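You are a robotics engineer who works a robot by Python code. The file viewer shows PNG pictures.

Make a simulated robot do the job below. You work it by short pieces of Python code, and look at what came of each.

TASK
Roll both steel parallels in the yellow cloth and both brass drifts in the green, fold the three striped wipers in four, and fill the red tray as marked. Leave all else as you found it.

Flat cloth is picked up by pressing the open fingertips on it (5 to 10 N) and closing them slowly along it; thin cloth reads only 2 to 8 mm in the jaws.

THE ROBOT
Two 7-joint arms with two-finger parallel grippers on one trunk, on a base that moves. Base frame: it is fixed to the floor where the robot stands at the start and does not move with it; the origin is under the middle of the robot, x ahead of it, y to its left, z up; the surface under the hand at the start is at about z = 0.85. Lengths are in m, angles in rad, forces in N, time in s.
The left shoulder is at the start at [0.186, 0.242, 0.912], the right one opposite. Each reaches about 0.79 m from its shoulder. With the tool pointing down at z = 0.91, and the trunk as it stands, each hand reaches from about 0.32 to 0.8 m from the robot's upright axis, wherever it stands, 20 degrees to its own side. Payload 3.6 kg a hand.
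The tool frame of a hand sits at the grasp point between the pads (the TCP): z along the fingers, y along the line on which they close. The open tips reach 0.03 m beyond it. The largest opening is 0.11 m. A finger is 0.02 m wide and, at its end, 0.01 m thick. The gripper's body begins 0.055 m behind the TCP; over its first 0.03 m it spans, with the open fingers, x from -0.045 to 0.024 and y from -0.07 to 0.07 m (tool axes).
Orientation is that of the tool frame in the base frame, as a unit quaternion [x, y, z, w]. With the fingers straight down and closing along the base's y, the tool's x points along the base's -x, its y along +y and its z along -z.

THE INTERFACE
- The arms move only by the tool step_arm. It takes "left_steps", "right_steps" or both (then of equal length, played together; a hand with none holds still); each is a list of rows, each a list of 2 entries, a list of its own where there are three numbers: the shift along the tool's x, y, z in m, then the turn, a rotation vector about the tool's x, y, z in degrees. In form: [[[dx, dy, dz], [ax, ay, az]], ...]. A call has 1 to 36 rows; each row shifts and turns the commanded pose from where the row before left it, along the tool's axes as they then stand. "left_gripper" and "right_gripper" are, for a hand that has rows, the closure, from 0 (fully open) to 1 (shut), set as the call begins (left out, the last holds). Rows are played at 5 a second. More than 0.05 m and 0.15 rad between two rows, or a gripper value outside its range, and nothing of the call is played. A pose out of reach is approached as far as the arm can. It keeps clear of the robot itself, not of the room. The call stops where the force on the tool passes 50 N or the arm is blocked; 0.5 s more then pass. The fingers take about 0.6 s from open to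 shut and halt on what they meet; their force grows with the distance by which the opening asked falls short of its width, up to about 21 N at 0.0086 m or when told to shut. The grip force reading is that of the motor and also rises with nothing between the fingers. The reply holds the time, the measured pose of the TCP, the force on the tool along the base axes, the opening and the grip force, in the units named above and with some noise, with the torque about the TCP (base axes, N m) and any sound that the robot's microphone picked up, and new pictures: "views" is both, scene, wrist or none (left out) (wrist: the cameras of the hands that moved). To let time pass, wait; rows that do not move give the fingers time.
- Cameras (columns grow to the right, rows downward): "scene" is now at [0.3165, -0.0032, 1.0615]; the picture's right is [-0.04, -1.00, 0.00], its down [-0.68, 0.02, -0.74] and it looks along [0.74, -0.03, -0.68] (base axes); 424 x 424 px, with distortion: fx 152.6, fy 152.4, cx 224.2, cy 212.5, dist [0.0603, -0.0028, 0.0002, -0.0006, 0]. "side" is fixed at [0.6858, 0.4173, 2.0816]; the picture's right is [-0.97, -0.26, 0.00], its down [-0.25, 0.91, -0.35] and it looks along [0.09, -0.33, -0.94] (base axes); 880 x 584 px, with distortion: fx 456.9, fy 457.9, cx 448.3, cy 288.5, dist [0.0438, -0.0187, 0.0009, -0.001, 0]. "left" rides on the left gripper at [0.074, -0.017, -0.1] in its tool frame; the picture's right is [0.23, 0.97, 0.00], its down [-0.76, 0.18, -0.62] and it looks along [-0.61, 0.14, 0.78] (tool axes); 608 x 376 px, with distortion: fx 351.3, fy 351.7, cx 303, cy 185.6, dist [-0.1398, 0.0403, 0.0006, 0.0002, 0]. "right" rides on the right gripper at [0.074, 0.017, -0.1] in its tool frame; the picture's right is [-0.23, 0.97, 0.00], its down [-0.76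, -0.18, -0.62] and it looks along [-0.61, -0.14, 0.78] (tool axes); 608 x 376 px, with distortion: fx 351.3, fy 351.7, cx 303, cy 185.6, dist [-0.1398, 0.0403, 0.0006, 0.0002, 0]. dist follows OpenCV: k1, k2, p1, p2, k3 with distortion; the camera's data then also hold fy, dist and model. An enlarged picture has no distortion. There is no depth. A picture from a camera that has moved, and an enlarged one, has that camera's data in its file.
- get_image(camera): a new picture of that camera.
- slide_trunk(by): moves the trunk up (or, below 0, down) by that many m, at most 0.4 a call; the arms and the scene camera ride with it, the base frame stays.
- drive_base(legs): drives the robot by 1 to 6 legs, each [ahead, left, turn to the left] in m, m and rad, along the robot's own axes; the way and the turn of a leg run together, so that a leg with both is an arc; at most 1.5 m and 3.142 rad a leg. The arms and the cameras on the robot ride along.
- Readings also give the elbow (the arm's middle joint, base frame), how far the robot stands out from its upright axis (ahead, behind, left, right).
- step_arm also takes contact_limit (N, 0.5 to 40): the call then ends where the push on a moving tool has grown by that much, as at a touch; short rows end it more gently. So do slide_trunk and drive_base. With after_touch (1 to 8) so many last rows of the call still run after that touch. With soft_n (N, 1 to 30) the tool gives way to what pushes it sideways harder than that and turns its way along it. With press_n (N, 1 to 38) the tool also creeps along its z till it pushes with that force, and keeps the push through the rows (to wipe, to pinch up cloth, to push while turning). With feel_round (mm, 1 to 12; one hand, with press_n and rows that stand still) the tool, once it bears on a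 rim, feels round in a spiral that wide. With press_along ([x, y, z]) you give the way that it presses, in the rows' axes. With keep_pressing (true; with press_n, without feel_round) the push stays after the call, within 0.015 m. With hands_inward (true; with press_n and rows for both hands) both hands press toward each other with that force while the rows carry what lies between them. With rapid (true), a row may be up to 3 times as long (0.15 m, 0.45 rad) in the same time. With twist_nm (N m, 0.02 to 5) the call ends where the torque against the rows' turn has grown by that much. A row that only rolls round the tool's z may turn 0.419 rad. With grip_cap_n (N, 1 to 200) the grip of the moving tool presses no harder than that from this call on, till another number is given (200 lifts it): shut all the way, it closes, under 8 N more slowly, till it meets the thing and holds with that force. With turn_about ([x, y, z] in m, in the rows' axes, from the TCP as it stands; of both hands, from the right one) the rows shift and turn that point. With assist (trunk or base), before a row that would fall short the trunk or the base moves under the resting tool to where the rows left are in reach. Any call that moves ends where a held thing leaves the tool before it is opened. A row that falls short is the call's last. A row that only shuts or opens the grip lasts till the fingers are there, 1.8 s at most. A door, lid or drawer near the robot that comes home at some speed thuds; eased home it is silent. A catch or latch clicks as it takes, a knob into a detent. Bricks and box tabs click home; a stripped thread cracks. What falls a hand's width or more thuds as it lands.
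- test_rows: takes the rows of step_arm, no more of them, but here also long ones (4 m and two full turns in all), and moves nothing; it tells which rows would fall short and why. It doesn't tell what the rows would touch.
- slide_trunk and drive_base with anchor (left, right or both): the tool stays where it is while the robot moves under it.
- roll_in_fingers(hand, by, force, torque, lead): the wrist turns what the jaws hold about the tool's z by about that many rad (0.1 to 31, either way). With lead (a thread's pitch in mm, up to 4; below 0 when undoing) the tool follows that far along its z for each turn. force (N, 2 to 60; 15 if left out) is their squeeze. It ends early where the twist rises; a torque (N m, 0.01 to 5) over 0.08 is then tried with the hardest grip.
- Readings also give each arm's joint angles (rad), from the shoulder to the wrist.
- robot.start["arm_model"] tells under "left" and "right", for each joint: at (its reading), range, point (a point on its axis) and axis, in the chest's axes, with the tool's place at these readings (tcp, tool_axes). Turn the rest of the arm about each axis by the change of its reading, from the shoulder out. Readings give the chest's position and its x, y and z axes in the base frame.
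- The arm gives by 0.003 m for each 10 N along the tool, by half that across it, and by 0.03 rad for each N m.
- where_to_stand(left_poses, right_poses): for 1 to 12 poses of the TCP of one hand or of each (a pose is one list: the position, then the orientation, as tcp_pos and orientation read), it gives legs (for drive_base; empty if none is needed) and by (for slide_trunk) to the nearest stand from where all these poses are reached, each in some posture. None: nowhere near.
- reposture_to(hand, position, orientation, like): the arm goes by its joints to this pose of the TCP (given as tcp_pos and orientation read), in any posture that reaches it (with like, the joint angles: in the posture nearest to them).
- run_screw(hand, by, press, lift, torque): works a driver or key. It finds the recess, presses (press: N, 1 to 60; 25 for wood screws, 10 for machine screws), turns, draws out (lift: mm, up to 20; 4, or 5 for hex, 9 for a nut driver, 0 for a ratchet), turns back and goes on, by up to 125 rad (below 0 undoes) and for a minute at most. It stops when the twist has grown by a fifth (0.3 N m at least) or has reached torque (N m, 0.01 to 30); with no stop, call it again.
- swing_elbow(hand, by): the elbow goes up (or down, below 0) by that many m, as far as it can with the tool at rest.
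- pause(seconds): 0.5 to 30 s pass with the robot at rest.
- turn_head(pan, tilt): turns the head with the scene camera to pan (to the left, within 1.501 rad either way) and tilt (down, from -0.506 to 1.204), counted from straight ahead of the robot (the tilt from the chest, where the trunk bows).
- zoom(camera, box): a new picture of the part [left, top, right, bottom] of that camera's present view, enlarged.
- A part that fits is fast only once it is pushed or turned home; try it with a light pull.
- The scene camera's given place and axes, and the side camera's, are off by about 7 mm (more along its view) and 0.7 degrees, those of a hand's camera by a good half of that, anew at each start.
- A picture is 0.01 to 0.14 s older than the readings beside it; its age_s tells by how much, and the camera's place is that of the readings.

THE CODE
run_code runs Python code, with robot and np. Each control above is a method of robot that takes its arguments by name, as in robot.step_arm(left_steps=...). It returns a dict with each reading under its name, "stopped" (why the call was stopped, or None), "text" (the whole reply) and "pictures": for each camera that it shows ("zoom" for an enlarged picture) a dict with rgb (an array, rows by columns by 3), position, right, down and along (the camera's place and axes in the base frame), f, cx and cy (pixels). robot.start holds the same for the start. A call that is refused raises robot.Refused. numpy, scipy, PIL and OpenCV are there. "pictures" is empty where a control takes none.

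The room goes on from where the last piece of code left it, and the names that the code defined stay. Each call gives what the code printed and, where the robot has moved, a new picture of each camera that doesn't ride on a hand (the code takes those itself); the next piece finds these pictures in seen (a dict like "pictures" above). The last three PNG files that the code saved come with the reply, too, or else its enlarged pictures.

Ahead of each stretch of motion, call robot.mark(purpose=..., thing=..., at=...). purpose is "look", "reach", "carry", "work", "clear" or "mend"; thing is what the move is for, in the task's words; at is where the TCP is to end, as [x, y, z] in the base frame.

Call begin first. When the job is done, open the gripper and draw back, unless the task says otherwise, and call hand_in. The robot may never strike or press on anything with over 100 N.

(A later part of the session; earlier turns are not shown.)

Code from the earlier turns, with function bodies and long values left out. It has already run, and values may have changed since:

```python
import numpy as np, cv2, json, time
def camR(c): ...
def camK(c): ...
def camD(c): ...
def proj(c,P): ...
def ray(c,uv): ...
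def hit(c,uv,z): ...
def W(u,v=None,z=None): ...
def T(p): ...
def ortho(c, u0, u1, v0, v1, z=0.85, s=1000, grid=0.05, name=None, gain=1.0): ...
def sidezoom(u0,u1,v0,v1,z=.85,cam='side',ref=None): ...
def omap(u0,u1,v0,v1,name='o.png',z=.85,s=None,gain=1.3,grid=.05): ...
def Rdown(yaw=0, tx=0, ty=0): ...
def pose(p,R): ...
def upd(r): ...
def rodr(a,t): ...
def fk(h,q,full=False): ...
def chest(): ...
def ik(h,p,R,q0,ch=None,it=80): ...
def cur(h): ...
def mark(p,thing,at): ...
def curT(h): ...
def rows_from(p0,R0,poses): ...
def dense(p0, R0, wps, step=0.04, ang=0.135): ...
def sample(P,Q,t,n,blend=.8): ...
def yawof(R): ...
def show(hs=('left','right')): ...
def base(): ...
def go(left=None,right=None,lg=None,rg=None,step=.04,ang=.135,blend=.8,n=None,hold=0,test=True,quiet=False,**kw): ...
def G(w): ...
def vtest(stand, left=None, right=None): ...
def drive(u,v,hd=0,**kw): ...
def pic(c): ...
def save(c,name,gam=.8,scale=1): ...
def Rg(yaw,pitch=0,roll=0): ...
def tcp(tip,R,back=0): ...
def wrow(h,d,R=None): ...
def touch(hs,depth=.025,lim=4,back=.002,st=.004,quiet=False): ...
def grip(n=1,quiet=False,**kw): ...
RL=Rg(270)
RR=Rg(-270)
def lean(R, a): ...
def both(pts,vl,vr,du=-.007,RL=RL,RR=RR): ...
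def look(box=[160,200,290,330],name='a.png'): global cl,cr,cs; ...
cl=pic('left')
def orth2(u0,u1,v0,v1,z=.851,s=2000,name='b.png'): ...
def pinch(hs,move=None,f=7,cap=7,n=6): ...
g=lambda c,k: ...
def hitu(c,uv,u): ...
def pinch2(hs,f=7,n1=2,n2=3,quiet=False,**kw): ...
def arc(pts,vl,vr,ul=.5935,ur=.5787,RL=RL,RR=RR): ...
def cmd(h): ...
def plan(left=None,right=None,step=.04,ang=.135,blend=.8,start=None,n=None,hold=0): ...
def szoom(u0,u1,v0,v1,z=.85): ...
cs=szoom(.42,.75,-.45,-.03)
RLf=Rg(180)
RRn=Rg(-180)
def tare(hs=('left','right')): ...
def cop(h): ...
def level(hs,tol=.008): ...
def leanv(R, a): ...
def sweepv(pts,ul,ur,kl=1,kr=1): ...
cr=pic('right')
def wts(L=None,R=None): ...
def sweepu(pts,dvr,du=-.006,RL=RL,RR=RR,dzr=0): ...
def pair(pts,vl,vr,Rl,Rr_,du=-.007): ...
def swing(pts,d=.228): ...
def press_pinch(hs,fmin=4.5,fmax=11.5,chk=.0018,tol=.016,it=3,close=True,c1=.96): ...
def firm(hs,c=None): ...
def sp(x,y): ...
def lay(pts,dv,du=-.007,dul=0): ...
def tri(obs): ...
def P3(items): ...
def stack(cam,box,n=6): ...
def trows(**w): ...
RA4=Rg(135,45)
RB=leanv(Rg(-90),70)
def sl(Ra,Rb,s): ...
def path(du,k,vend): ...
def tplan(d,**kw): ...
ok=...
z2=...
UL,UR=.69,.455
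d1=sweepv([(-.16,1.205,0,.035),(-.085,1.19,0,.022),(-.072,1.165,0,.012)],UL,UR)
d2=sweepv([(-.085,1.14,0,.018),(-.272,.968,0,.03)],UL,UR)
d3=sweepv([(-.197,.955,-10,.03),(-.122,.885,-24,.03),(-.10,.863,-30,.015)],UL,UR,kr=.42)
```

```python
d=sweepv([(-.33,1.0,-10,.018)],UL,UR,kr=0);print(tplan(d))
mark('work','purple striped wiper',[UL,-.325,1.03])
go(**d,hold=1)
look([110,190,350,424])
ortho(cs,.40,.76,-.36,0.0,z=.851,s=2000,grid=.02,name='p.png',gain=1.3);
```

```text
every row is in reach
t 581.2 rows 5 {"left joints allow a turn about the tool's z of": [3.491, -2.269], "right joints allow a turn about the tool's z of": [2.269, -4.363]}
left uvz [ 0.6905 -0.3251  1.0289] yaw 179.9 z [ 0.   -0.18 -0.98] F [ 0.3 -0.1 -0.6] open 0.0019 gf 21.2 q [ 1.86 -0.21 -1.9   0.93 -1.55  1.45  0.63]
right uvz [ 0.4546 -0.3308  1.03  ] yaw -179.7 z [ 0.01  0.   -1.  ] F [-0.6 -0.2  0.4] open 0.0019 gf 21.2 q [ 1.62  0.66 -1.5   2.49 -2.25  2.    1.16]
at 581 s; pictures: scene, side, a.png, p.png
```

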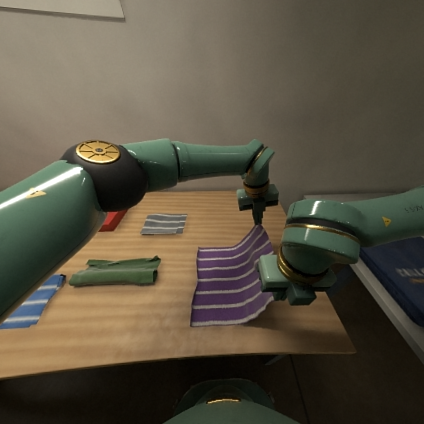

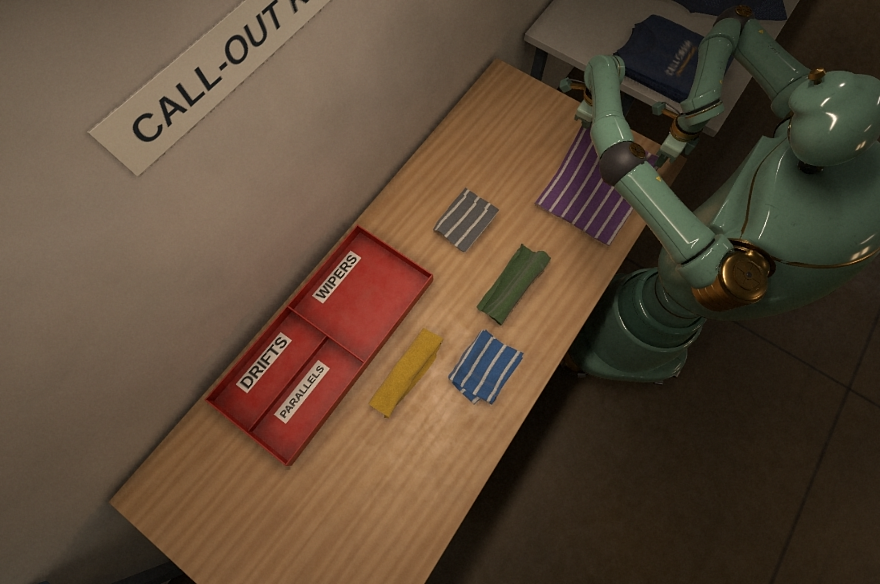

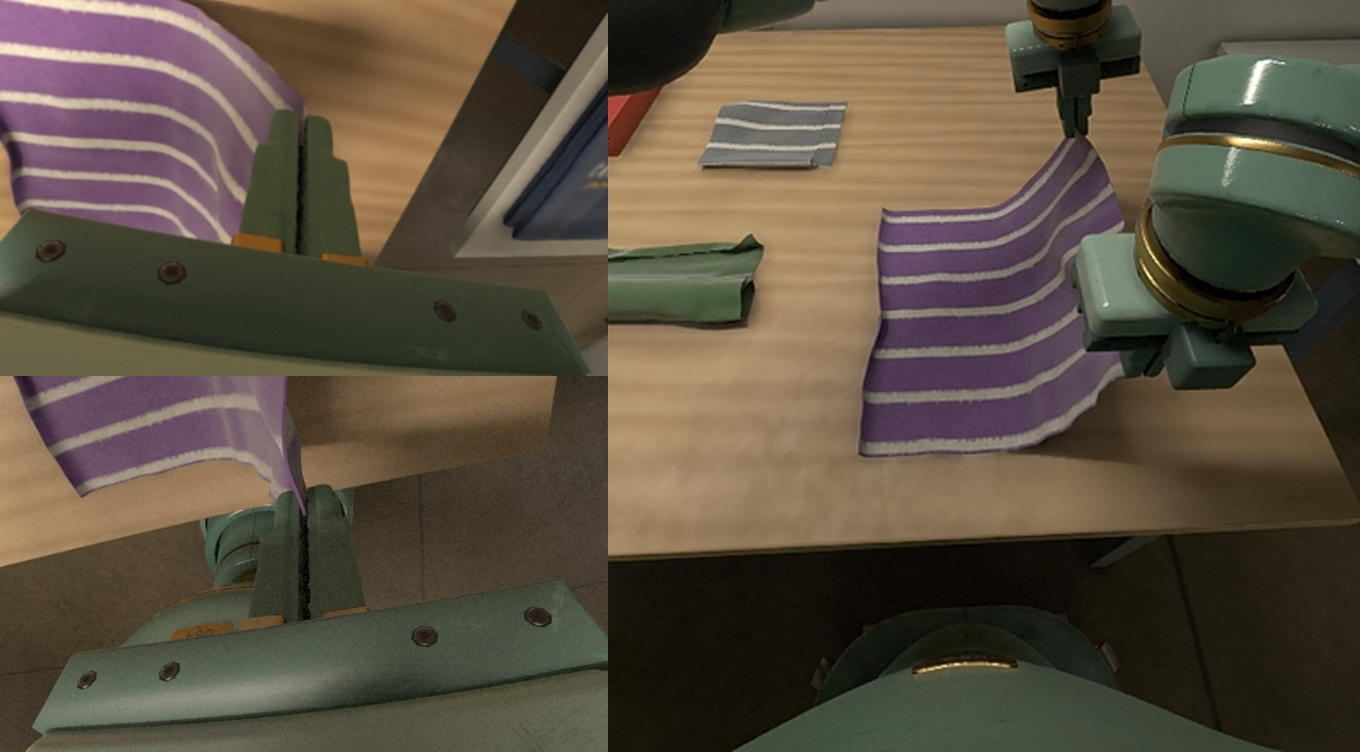

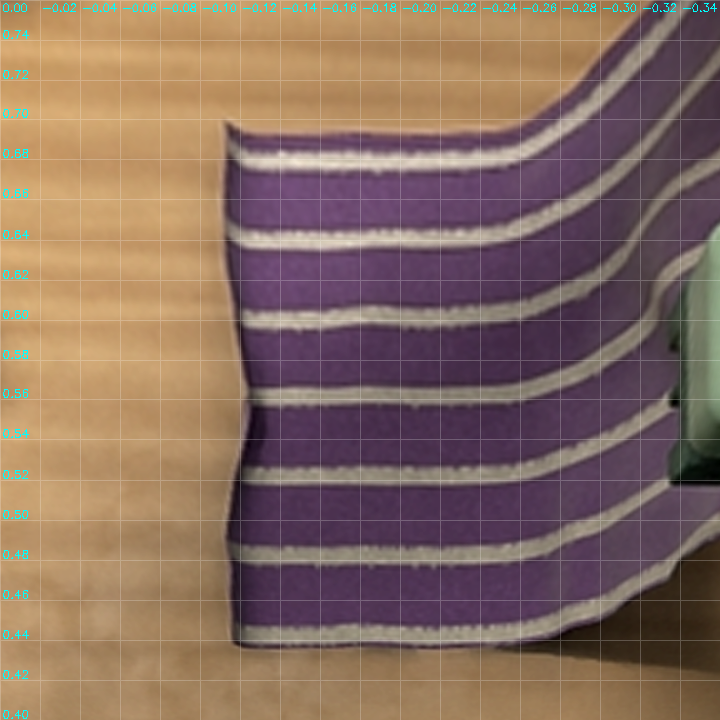

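```python
UL,UR=.692,.452
d=sweepv([(-.312,.972,-8,.022),(-.24,.958,-14,.028),(-.168,.888,-25,.028),(-.146,.865,-30,.014)],UL,UR,kr=.5);print(tplan(d))
mark('work','purple striped wiper',d['left'][-1][0])
go(**d,hold=1)
look([110,190,350,424])
ortho(cs,.40,.76,-.36,0.0,z=.851,s=2000,grid=.02,name='p.png',gain=1.3);
ortho(cl,.55,.76,-.33,-.05,z=.852,s=3000,grid=.01,name='o.png',gain=1.0);
```

```text
every row is in reach
t 584.6 rows 12 {"left joints allow a turn about the tool's z of": [3.491, -2.618], "right joints allow a turn about the tool's z of": [1.92, -4.538]}
left uvz [ 0.6913 -0.1309  0.8921] yaw 180.0 z [-0.   -0.5  -0.87] F [ 0.1 -0.1  0.1] open 0.0019 gf 21.6 q [ 1.53  0.51 -1.87  1.42 -1.49  0.93  0.47]
right uvz [ 0.4534 -0.1387  0.8932] yaw 179.7 z [-0.01 -0.26 -0.97] F [-0.5 -0.6  0.3] open 0.0019 gf 20.6 q [ 1.42 -0.18 -1.83  1.68 -2.44  2.02  1.25]
at 585 s; pictures: scene, side, a.png, p.png, o.png
```

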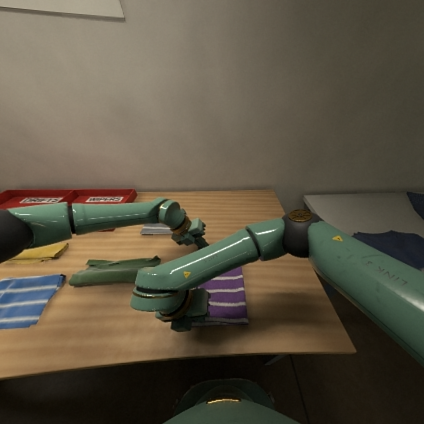

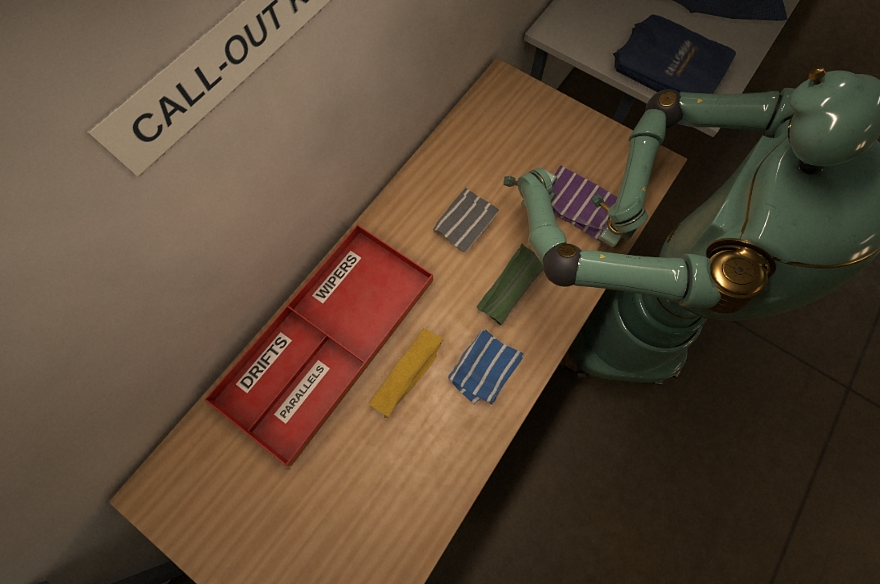

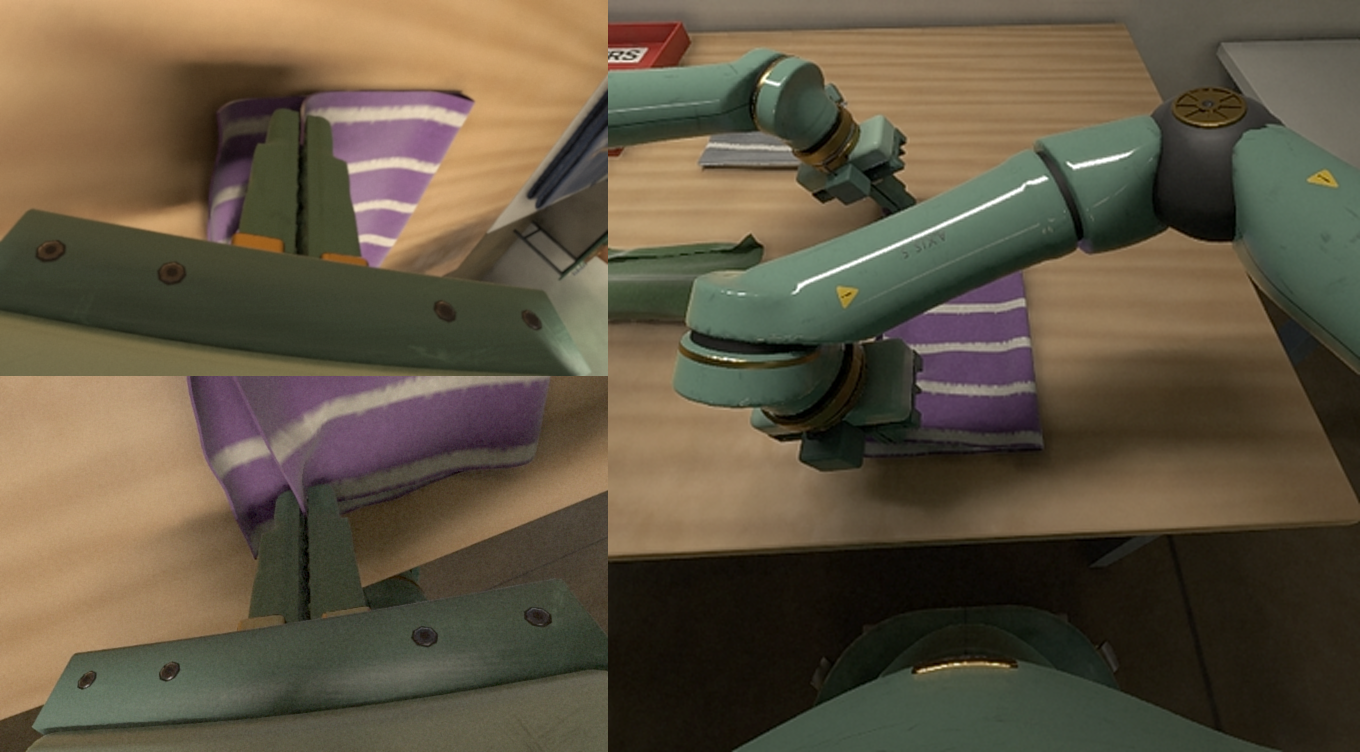

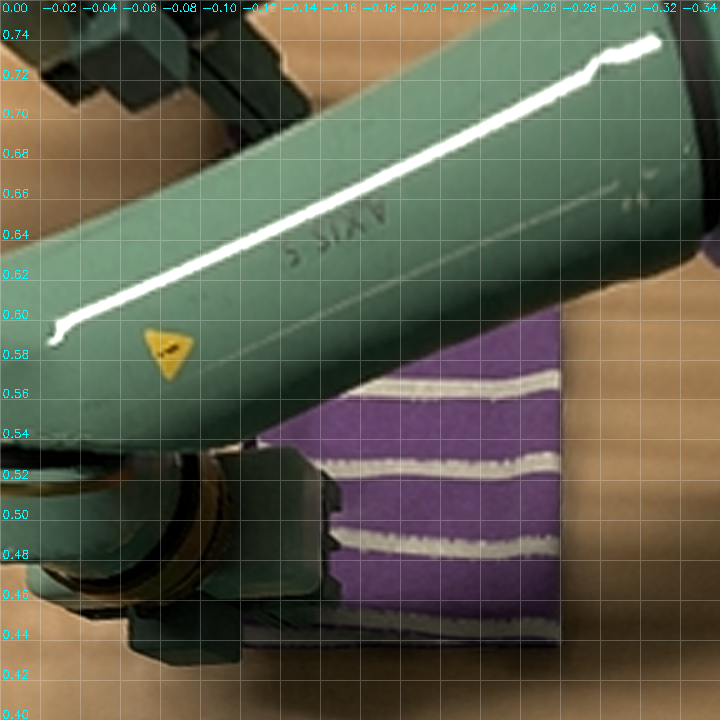

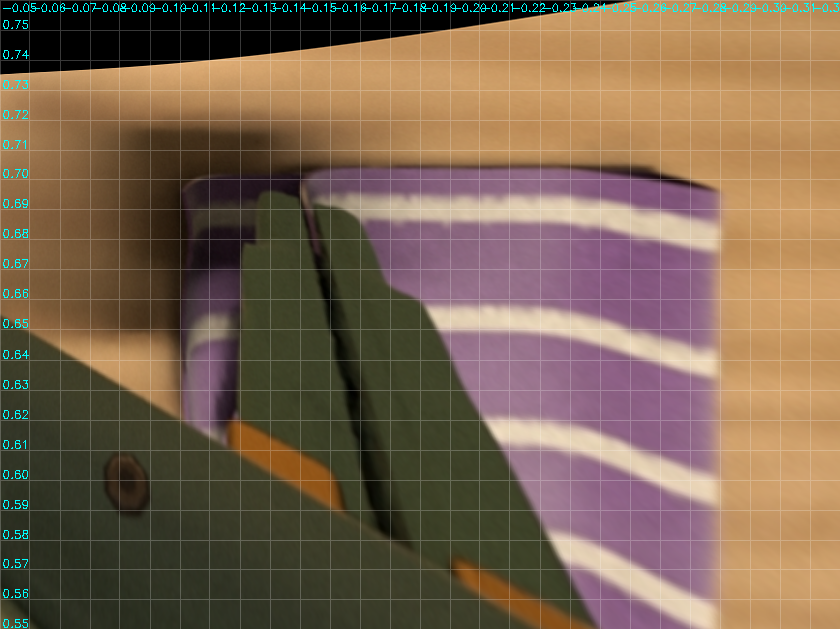

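```python
mark('clear','purple striped wiper',[.69,-.105,.925])
pL,R1=curT('left');pR,R2=curT('right')
grip(1,left=G(.014),right=G(.014),quiet=True)
go(left=[(pL-T(R1[:,2])*.035+[0,.010,-.002],R1,.02)],right=[(pR-T(R2[:,2])*.035+[0,.016,-.002],R2,.02)],quiet=True)
RL6=leanv(RL,-6)
mark('reach','purple striped wiper',[.577,-.115,.94])
go(left=[([.665,-.095,.965],Rg(205)),([.577,-.112,.94],RL6)],
   right=[([.475,-.21,.965],Rg(-205)),([.568,-.275,.94],RR)],lg=G(.044),rg=G(.044))
tare();look([110,190,350,424])
ortho(cl,.42,.73,-.31,-.07,z=.852,s=2500,grid=.01,name='o.png',gain=1.0);
ortho(cr,.42,.73,-.32,-.08,z=.852,s=2500,grid=.01,name='p.png',gain=1.5);
```

```text
t 589.8 rows 14 {"left joints allow a turn about the tool's z of": [5.76, -0.873], "right joints allow a turn about the tool's z of": [0.873, -5.76]}
left uvz [ 0.5773 -0.1131  0.9398] yaw -90.0 z [-0.   -0.1  -0.99] F [ 0.4 -0.3 -0.5] open 0.0439 gf 0.0 q [ 1.81  0.51 -2.02  1.98 -1.96  1.26  2.67]
right uvz [ 0.568  -0.2751  0.9395] yaw 89.9 z [-0.  0. -1.] F [-0.7 -0.1  0.7] open 0.0439 gf 0.0 q [ 1.31  0.46 -1.44  1.95 -2.58  2.03  2.35]
at 590 s; pictures: scene, side, a.png, o.png, p.png
```

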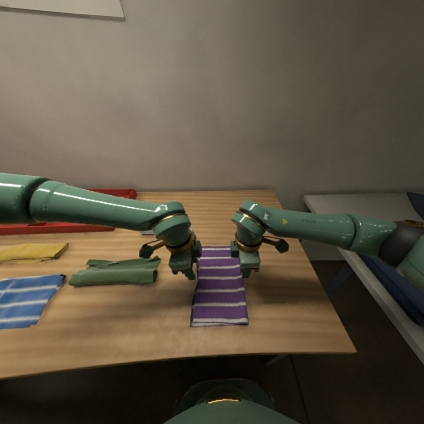

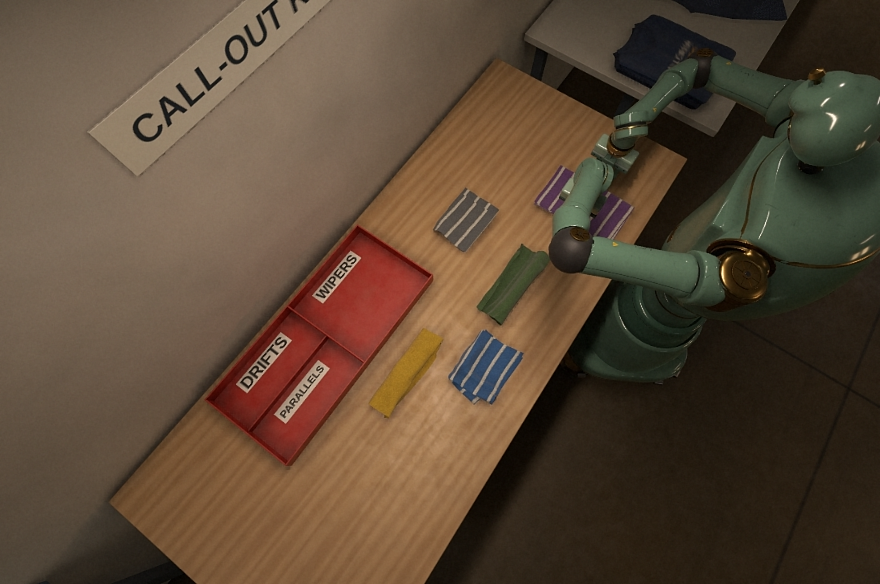

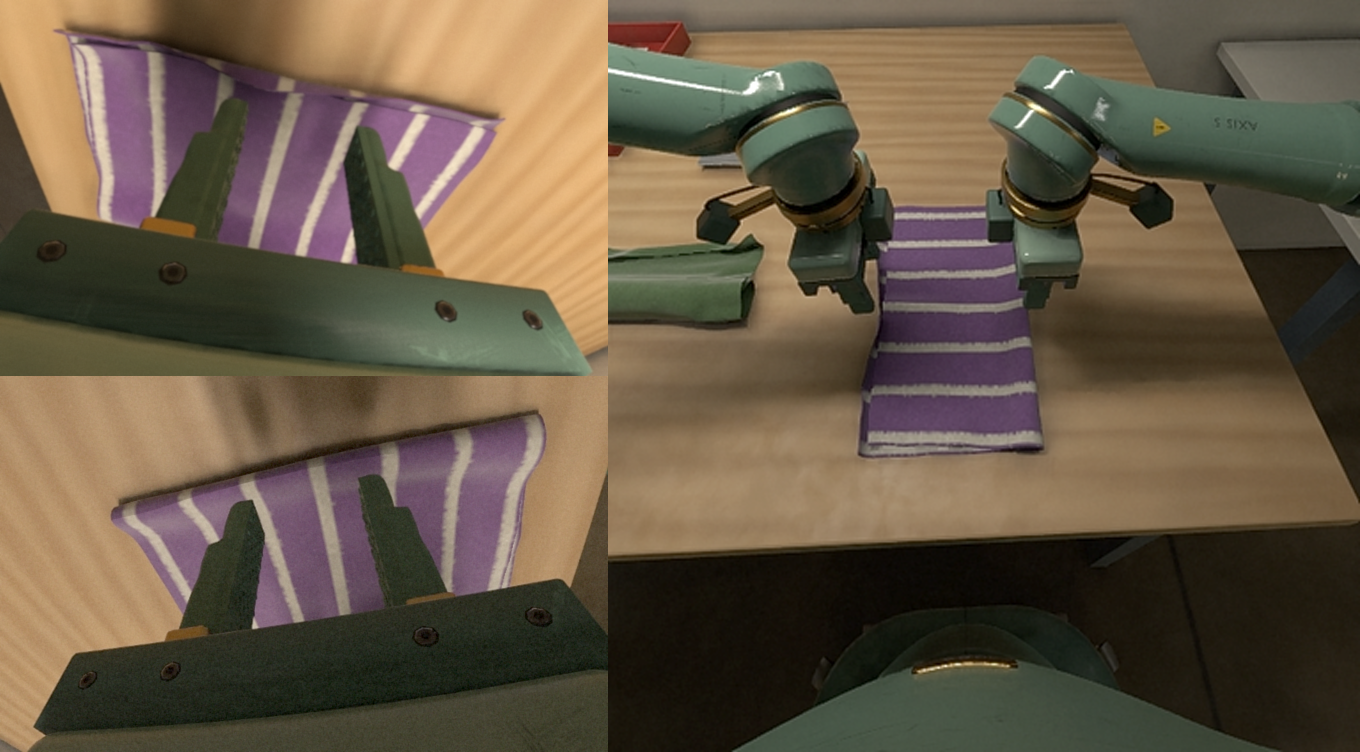

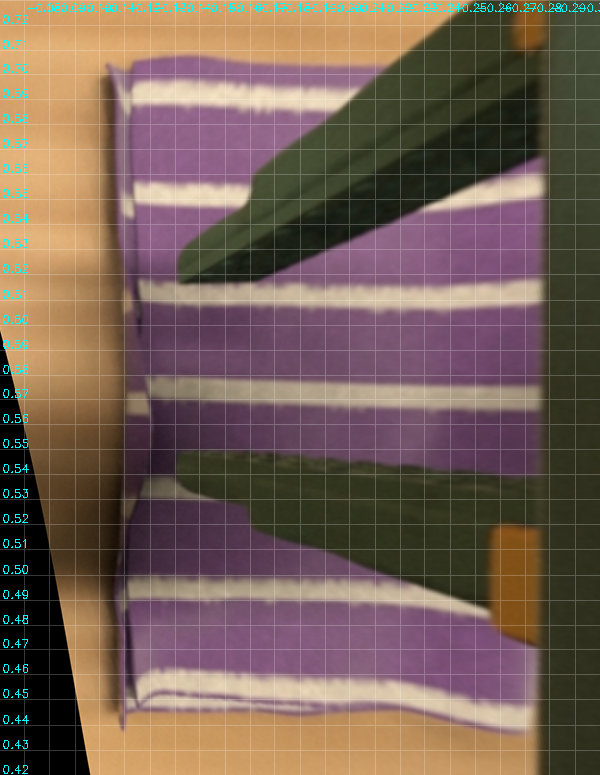

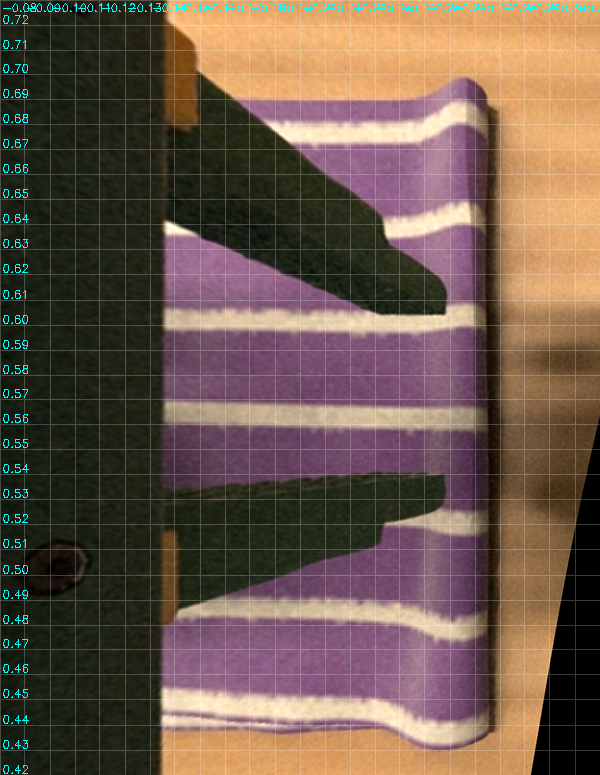

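```python
z3=stack('scene',[178,270,228,332],3);save(z3,'d.png',.55,2.2)
z2=stack('left',[130,20,440,140],3);save(z2,'c.png',.7,2)
```

```text
at 590 s; pictures: d.png, c.png
```

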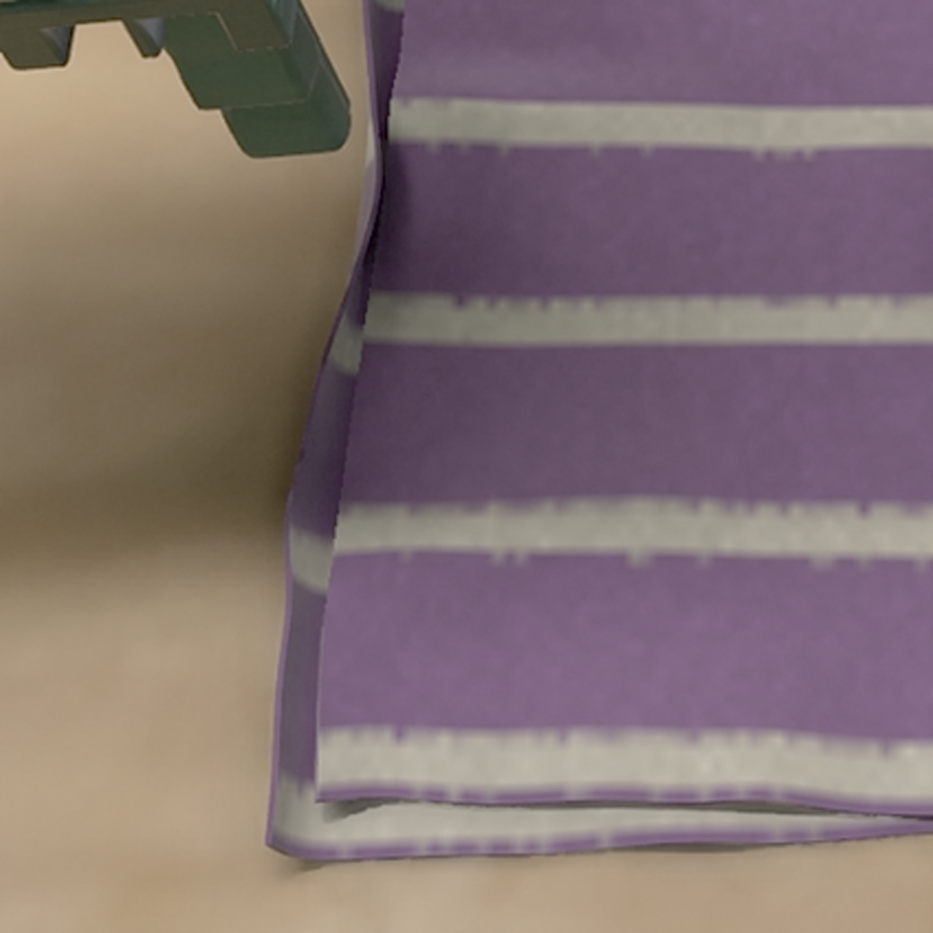

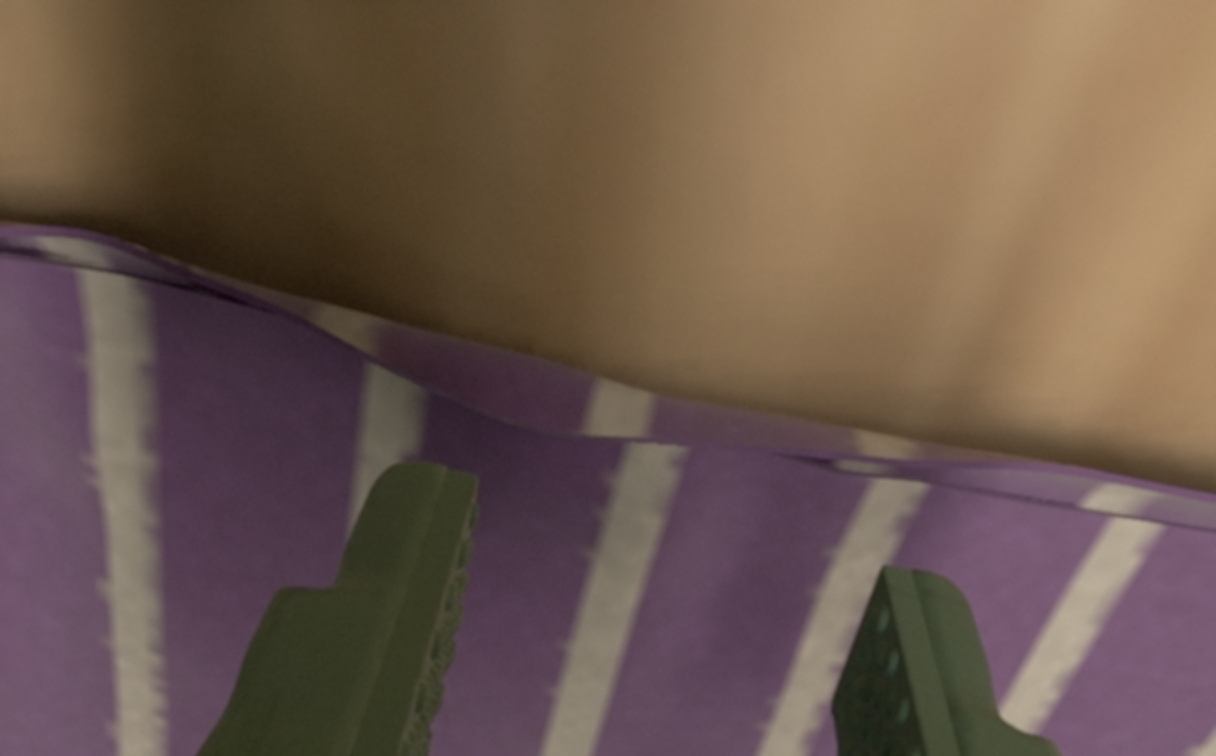

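```python
mark('reach','purple striped wiper',[.578,-.119,.882])
tl=lambda v,z:tcp([.578,v,z],RL6)
go(left=[(tl(-.137,.880),RL6,.02),(tl(-.138,.859),RL6,.012)],right=[([.568,-.274,.90],RR,.02),([.568,-.274,.8815],RR,.008)],quiet=True)
go(left=[(tl(-.126,.8565),RL6,.006),(tl(-.122,.8512),RL6,.004)])
for h in('left','right'):print(h,np.round(cop(h),4))
z2=stack('left',[130,20,470,200],3);save(z2,'c.png',.7,2)
look([150,240,290,380])
```

```text
t 592.3 rows 4 {"left joints allow a turn about the tool's z of": [5.76, -0.873]}
left uvz [ 0.5779 -0.1186  0.8825] yaw -90.1 z [ 0.   -0.1  -0.99] F [ 0.4 -1.4  2.2] open 0.0439 gf 0.0 q [ 1.68  0.46 -2.06  1.89 -2.06  1.18  2.71]
left [2.565  0.02   0.0162]
right [ 0.9995  0.0662 -0.0673]
at 592 s; pictures: scene, side, c.png, a.png
```

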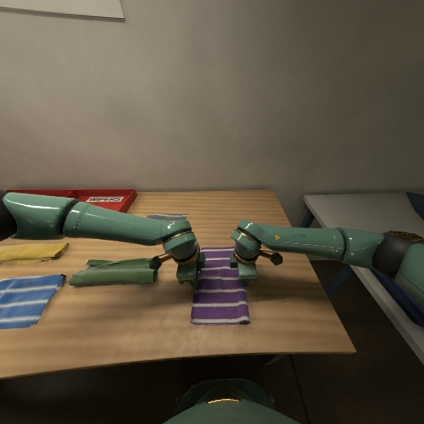

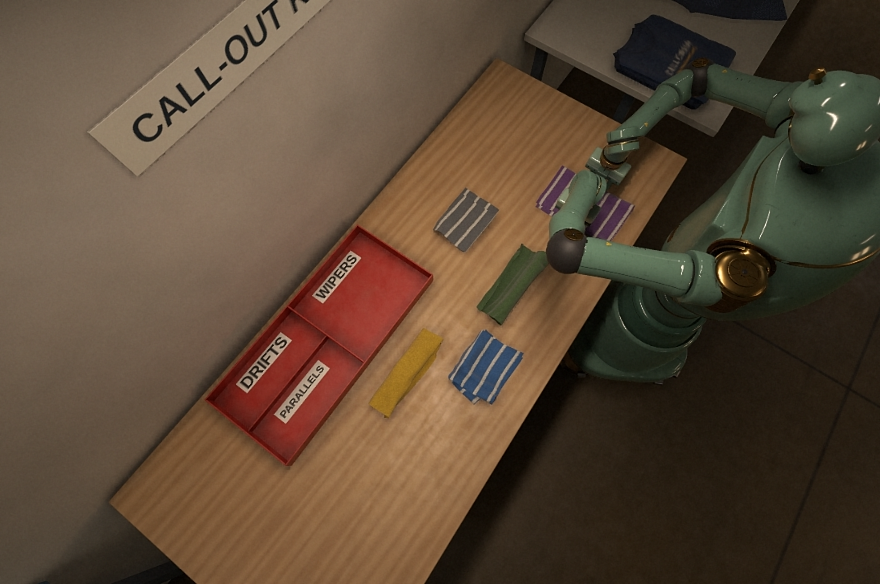

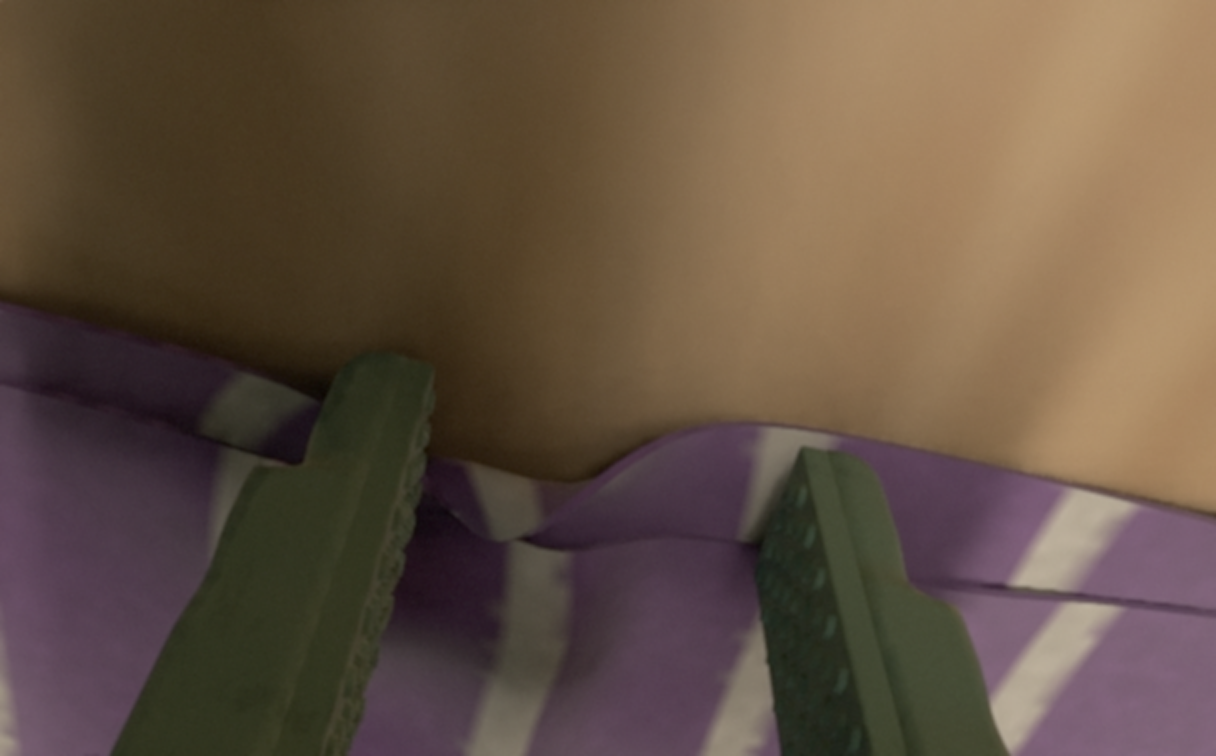

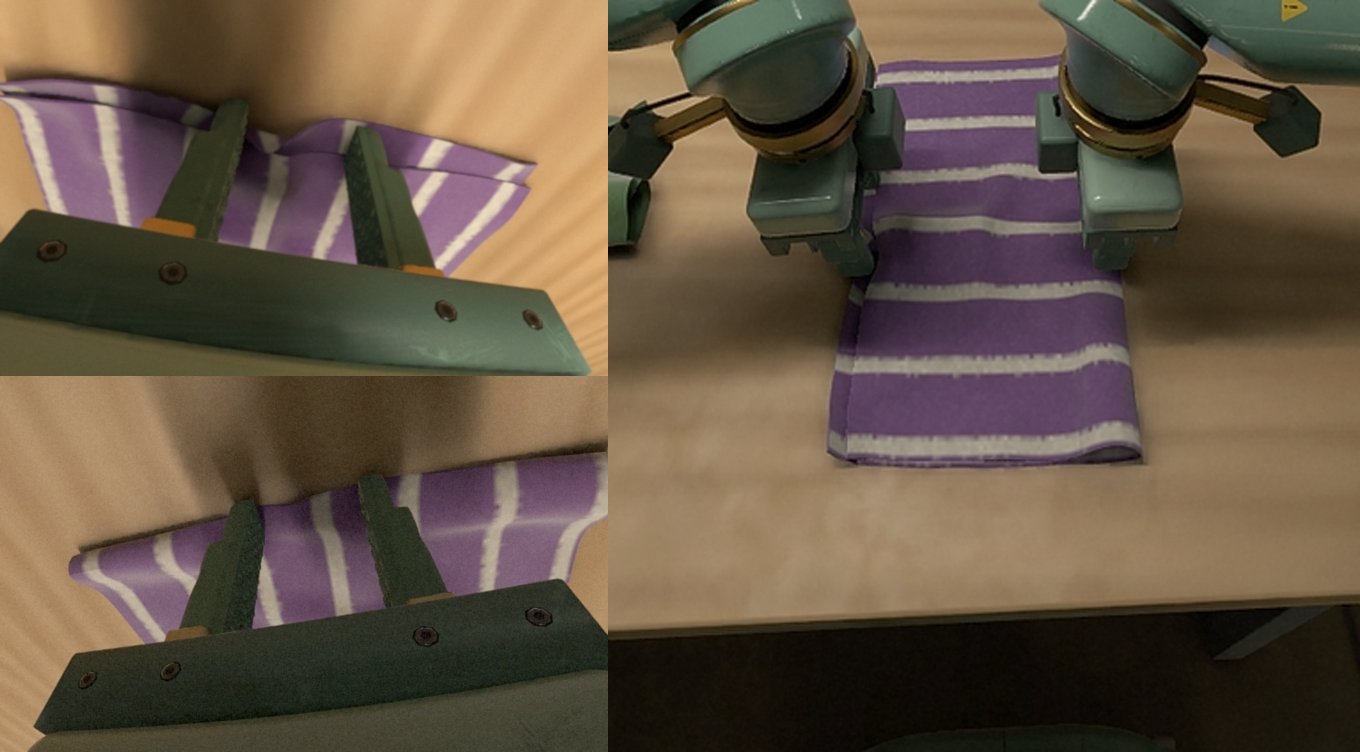

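```python
pts={'lower edge left of near finger':[320,400],'lower edge further left':[240,373],'top edge left of near finger':[280,462],'top edge further left':[200,437],'hem base between':[440,457],'hem base mid':[560,482],'hem tip mid':[500,540],'lower edge at far finger':[800,427],'top edge at far finger':[755,543],'top edge beyond':[915,580],'near tip':[433,363],'far tip':[803,450],'far tip inner':[757,570]}
for k_,v_ in pts.items(): print(k_,T(hit(z2,np.array([v_])/2,.8525))[0].round(4))
z3=stack('scene',[178,270,218,310],3);save(z3,'d.png',.45,2.2)
```

```text
lower edge left of near finger [ 0.5404 -0.1187  0.8525]
lower edge further left [ 0.5309 -0.1172  0.8525]
top edge left of near finger [ 0.5359 -0.1292  0.8525]
top edge further left [ 0.5261 -0.1278  0.8525]
hem base between [ 0.5556 -0.1236  0.8525]
hem base mid [ 0.571  -0.1238  0.8525]
hem tip mid [ 0.5651 -0.1351  0.8525]
lower edge at far finger [ 0.598  -0.1086  0.8525]
top edge at far finger [ 0.5982 -0.1274  0.8525]
top edge beyond [ 0.6213 -0.1283  0.8525]
near tip [ 0.5532 -0.1104  0.8525]
far tip [ 0.5995 -0.1117  0.8525]
far tip inner [ 0.5999 -0.1318  0.8525]
at 592 s; pictures: d.png
```

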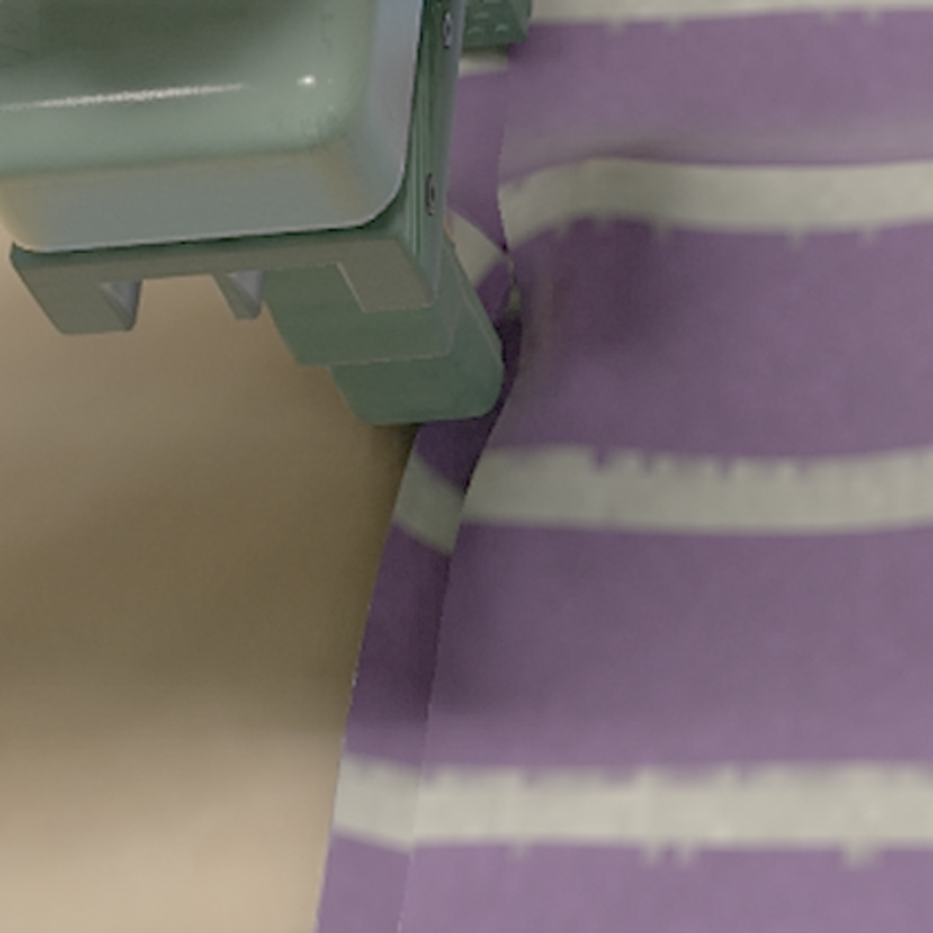

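```python
mark('mend','purple striped wiper',[.578,-.127,.882])
go(left=[(tl(-.122,.862),RL6,.012),(tl(-.132,.870),RL6,.012)],quiet=True)
z2=stack('left',[130,20,470,200],3);save(z2,'c.png',.7,2)
z3=stack('scene',[178,270,218,310],3);save(z3,'d.png',.45,2.2)
```

```text
at 593 s; pictures: scene, side, c.png, d.png
```

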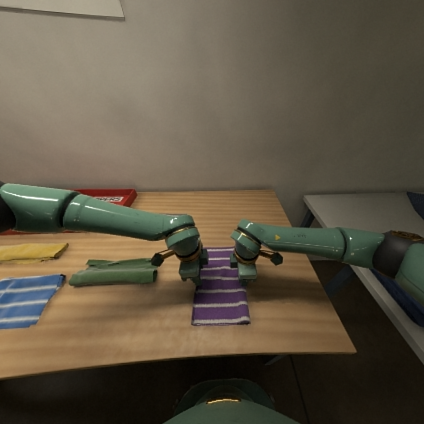

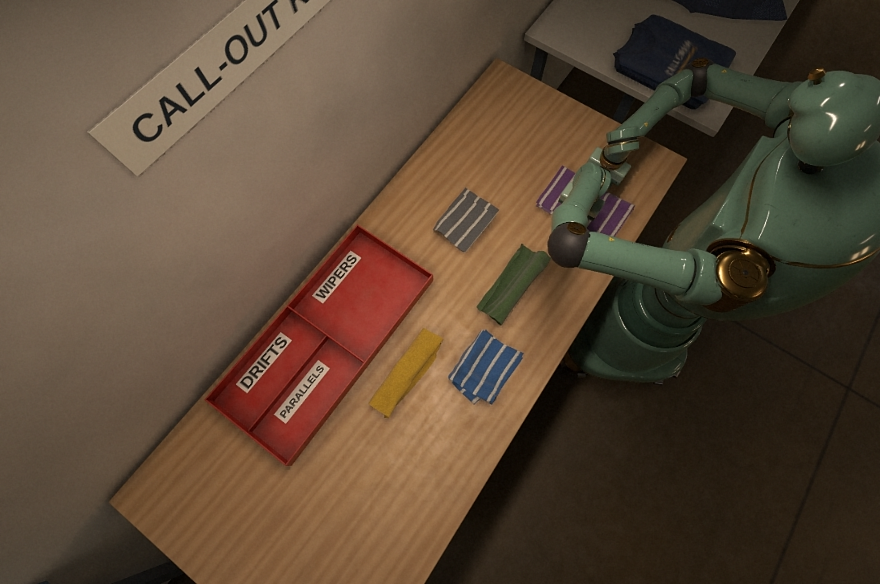

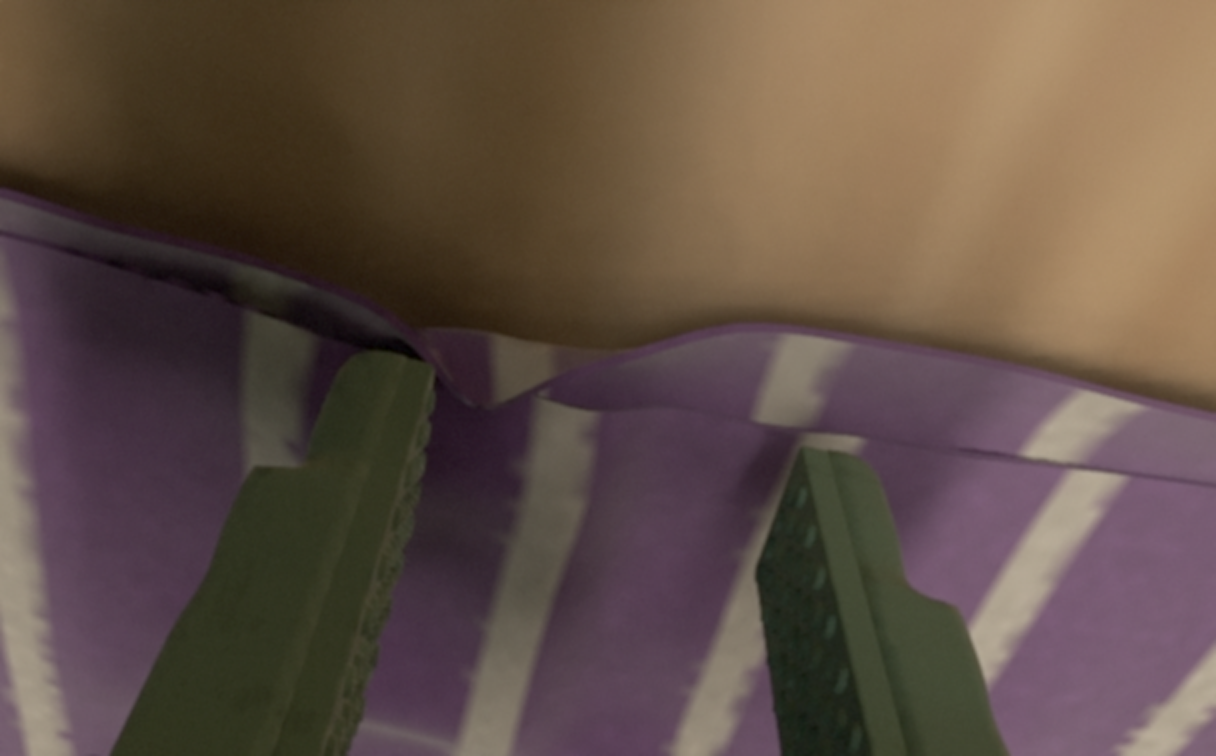

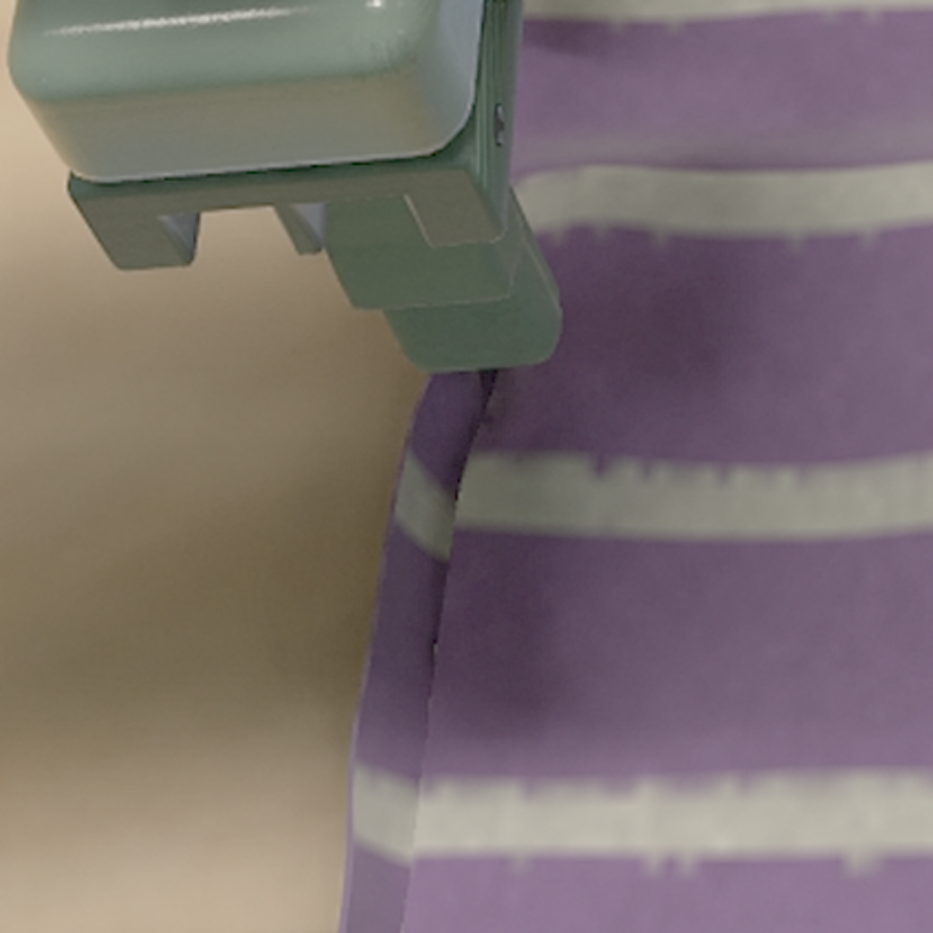

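```python
go(left=[(tl(-.140,.867),RL6,.01),(tl(-.140,.8585),RL6,.01),(tl(-.129,.857),RL6,.006),(tl(-.1275,.8505),RL6,.005)],blend=.3,quiet=True)
press_pinch(['left','right'],fmin=5.5,close=False,it=2,tol=.016)
for h in('left','right'):print(h,np.round(cop(h),4))
show()
z2=stack('left',[130,20,470,200],3);save(z2,'c.png',.7,2)
z3=stack('scene',[178,270,218,310],3);save(z3,'d.png',.45,2.2)
look([150,240,290,380])
```

```text
left cop [5.8047 0.0193 0.0037] fix 0 -0.46
right cop [ 1.1969  0.0447 -0.0369] fix 0.0022 0
left cop [5.3476 0.012  0.0071] fix 0.0008 0
right cop [ 5.9007  0.0313 -0.0145] fix 0 -0.6
left [6.4969 0.011  0.0071]
right [ 5.3104  0.0147 -0.0169]
left uvz [ 0.5776 -0.1244  0.8824] yaw -89.9 z [ 0.01 -0.11 -0.99] F [-0.9 -0.   6. ] open 0.0438 gf 0.0 q [ 1.69  0.44 -2.06  1.88 -2.05  1.16  2.73]
right uvz [ 0.5679 -0.2743  0.8821] yaw 89.9 z [-0.    0.01 -1.  ] F [ 0.8 -1.   6. ] open 0.0439 gf 0.2 q [ 1.23  0.45 -1.52  1.87 -2.6   1.87  2.39]
at 595 s; pictures: scene, side, c.png, d.png, a.png
```

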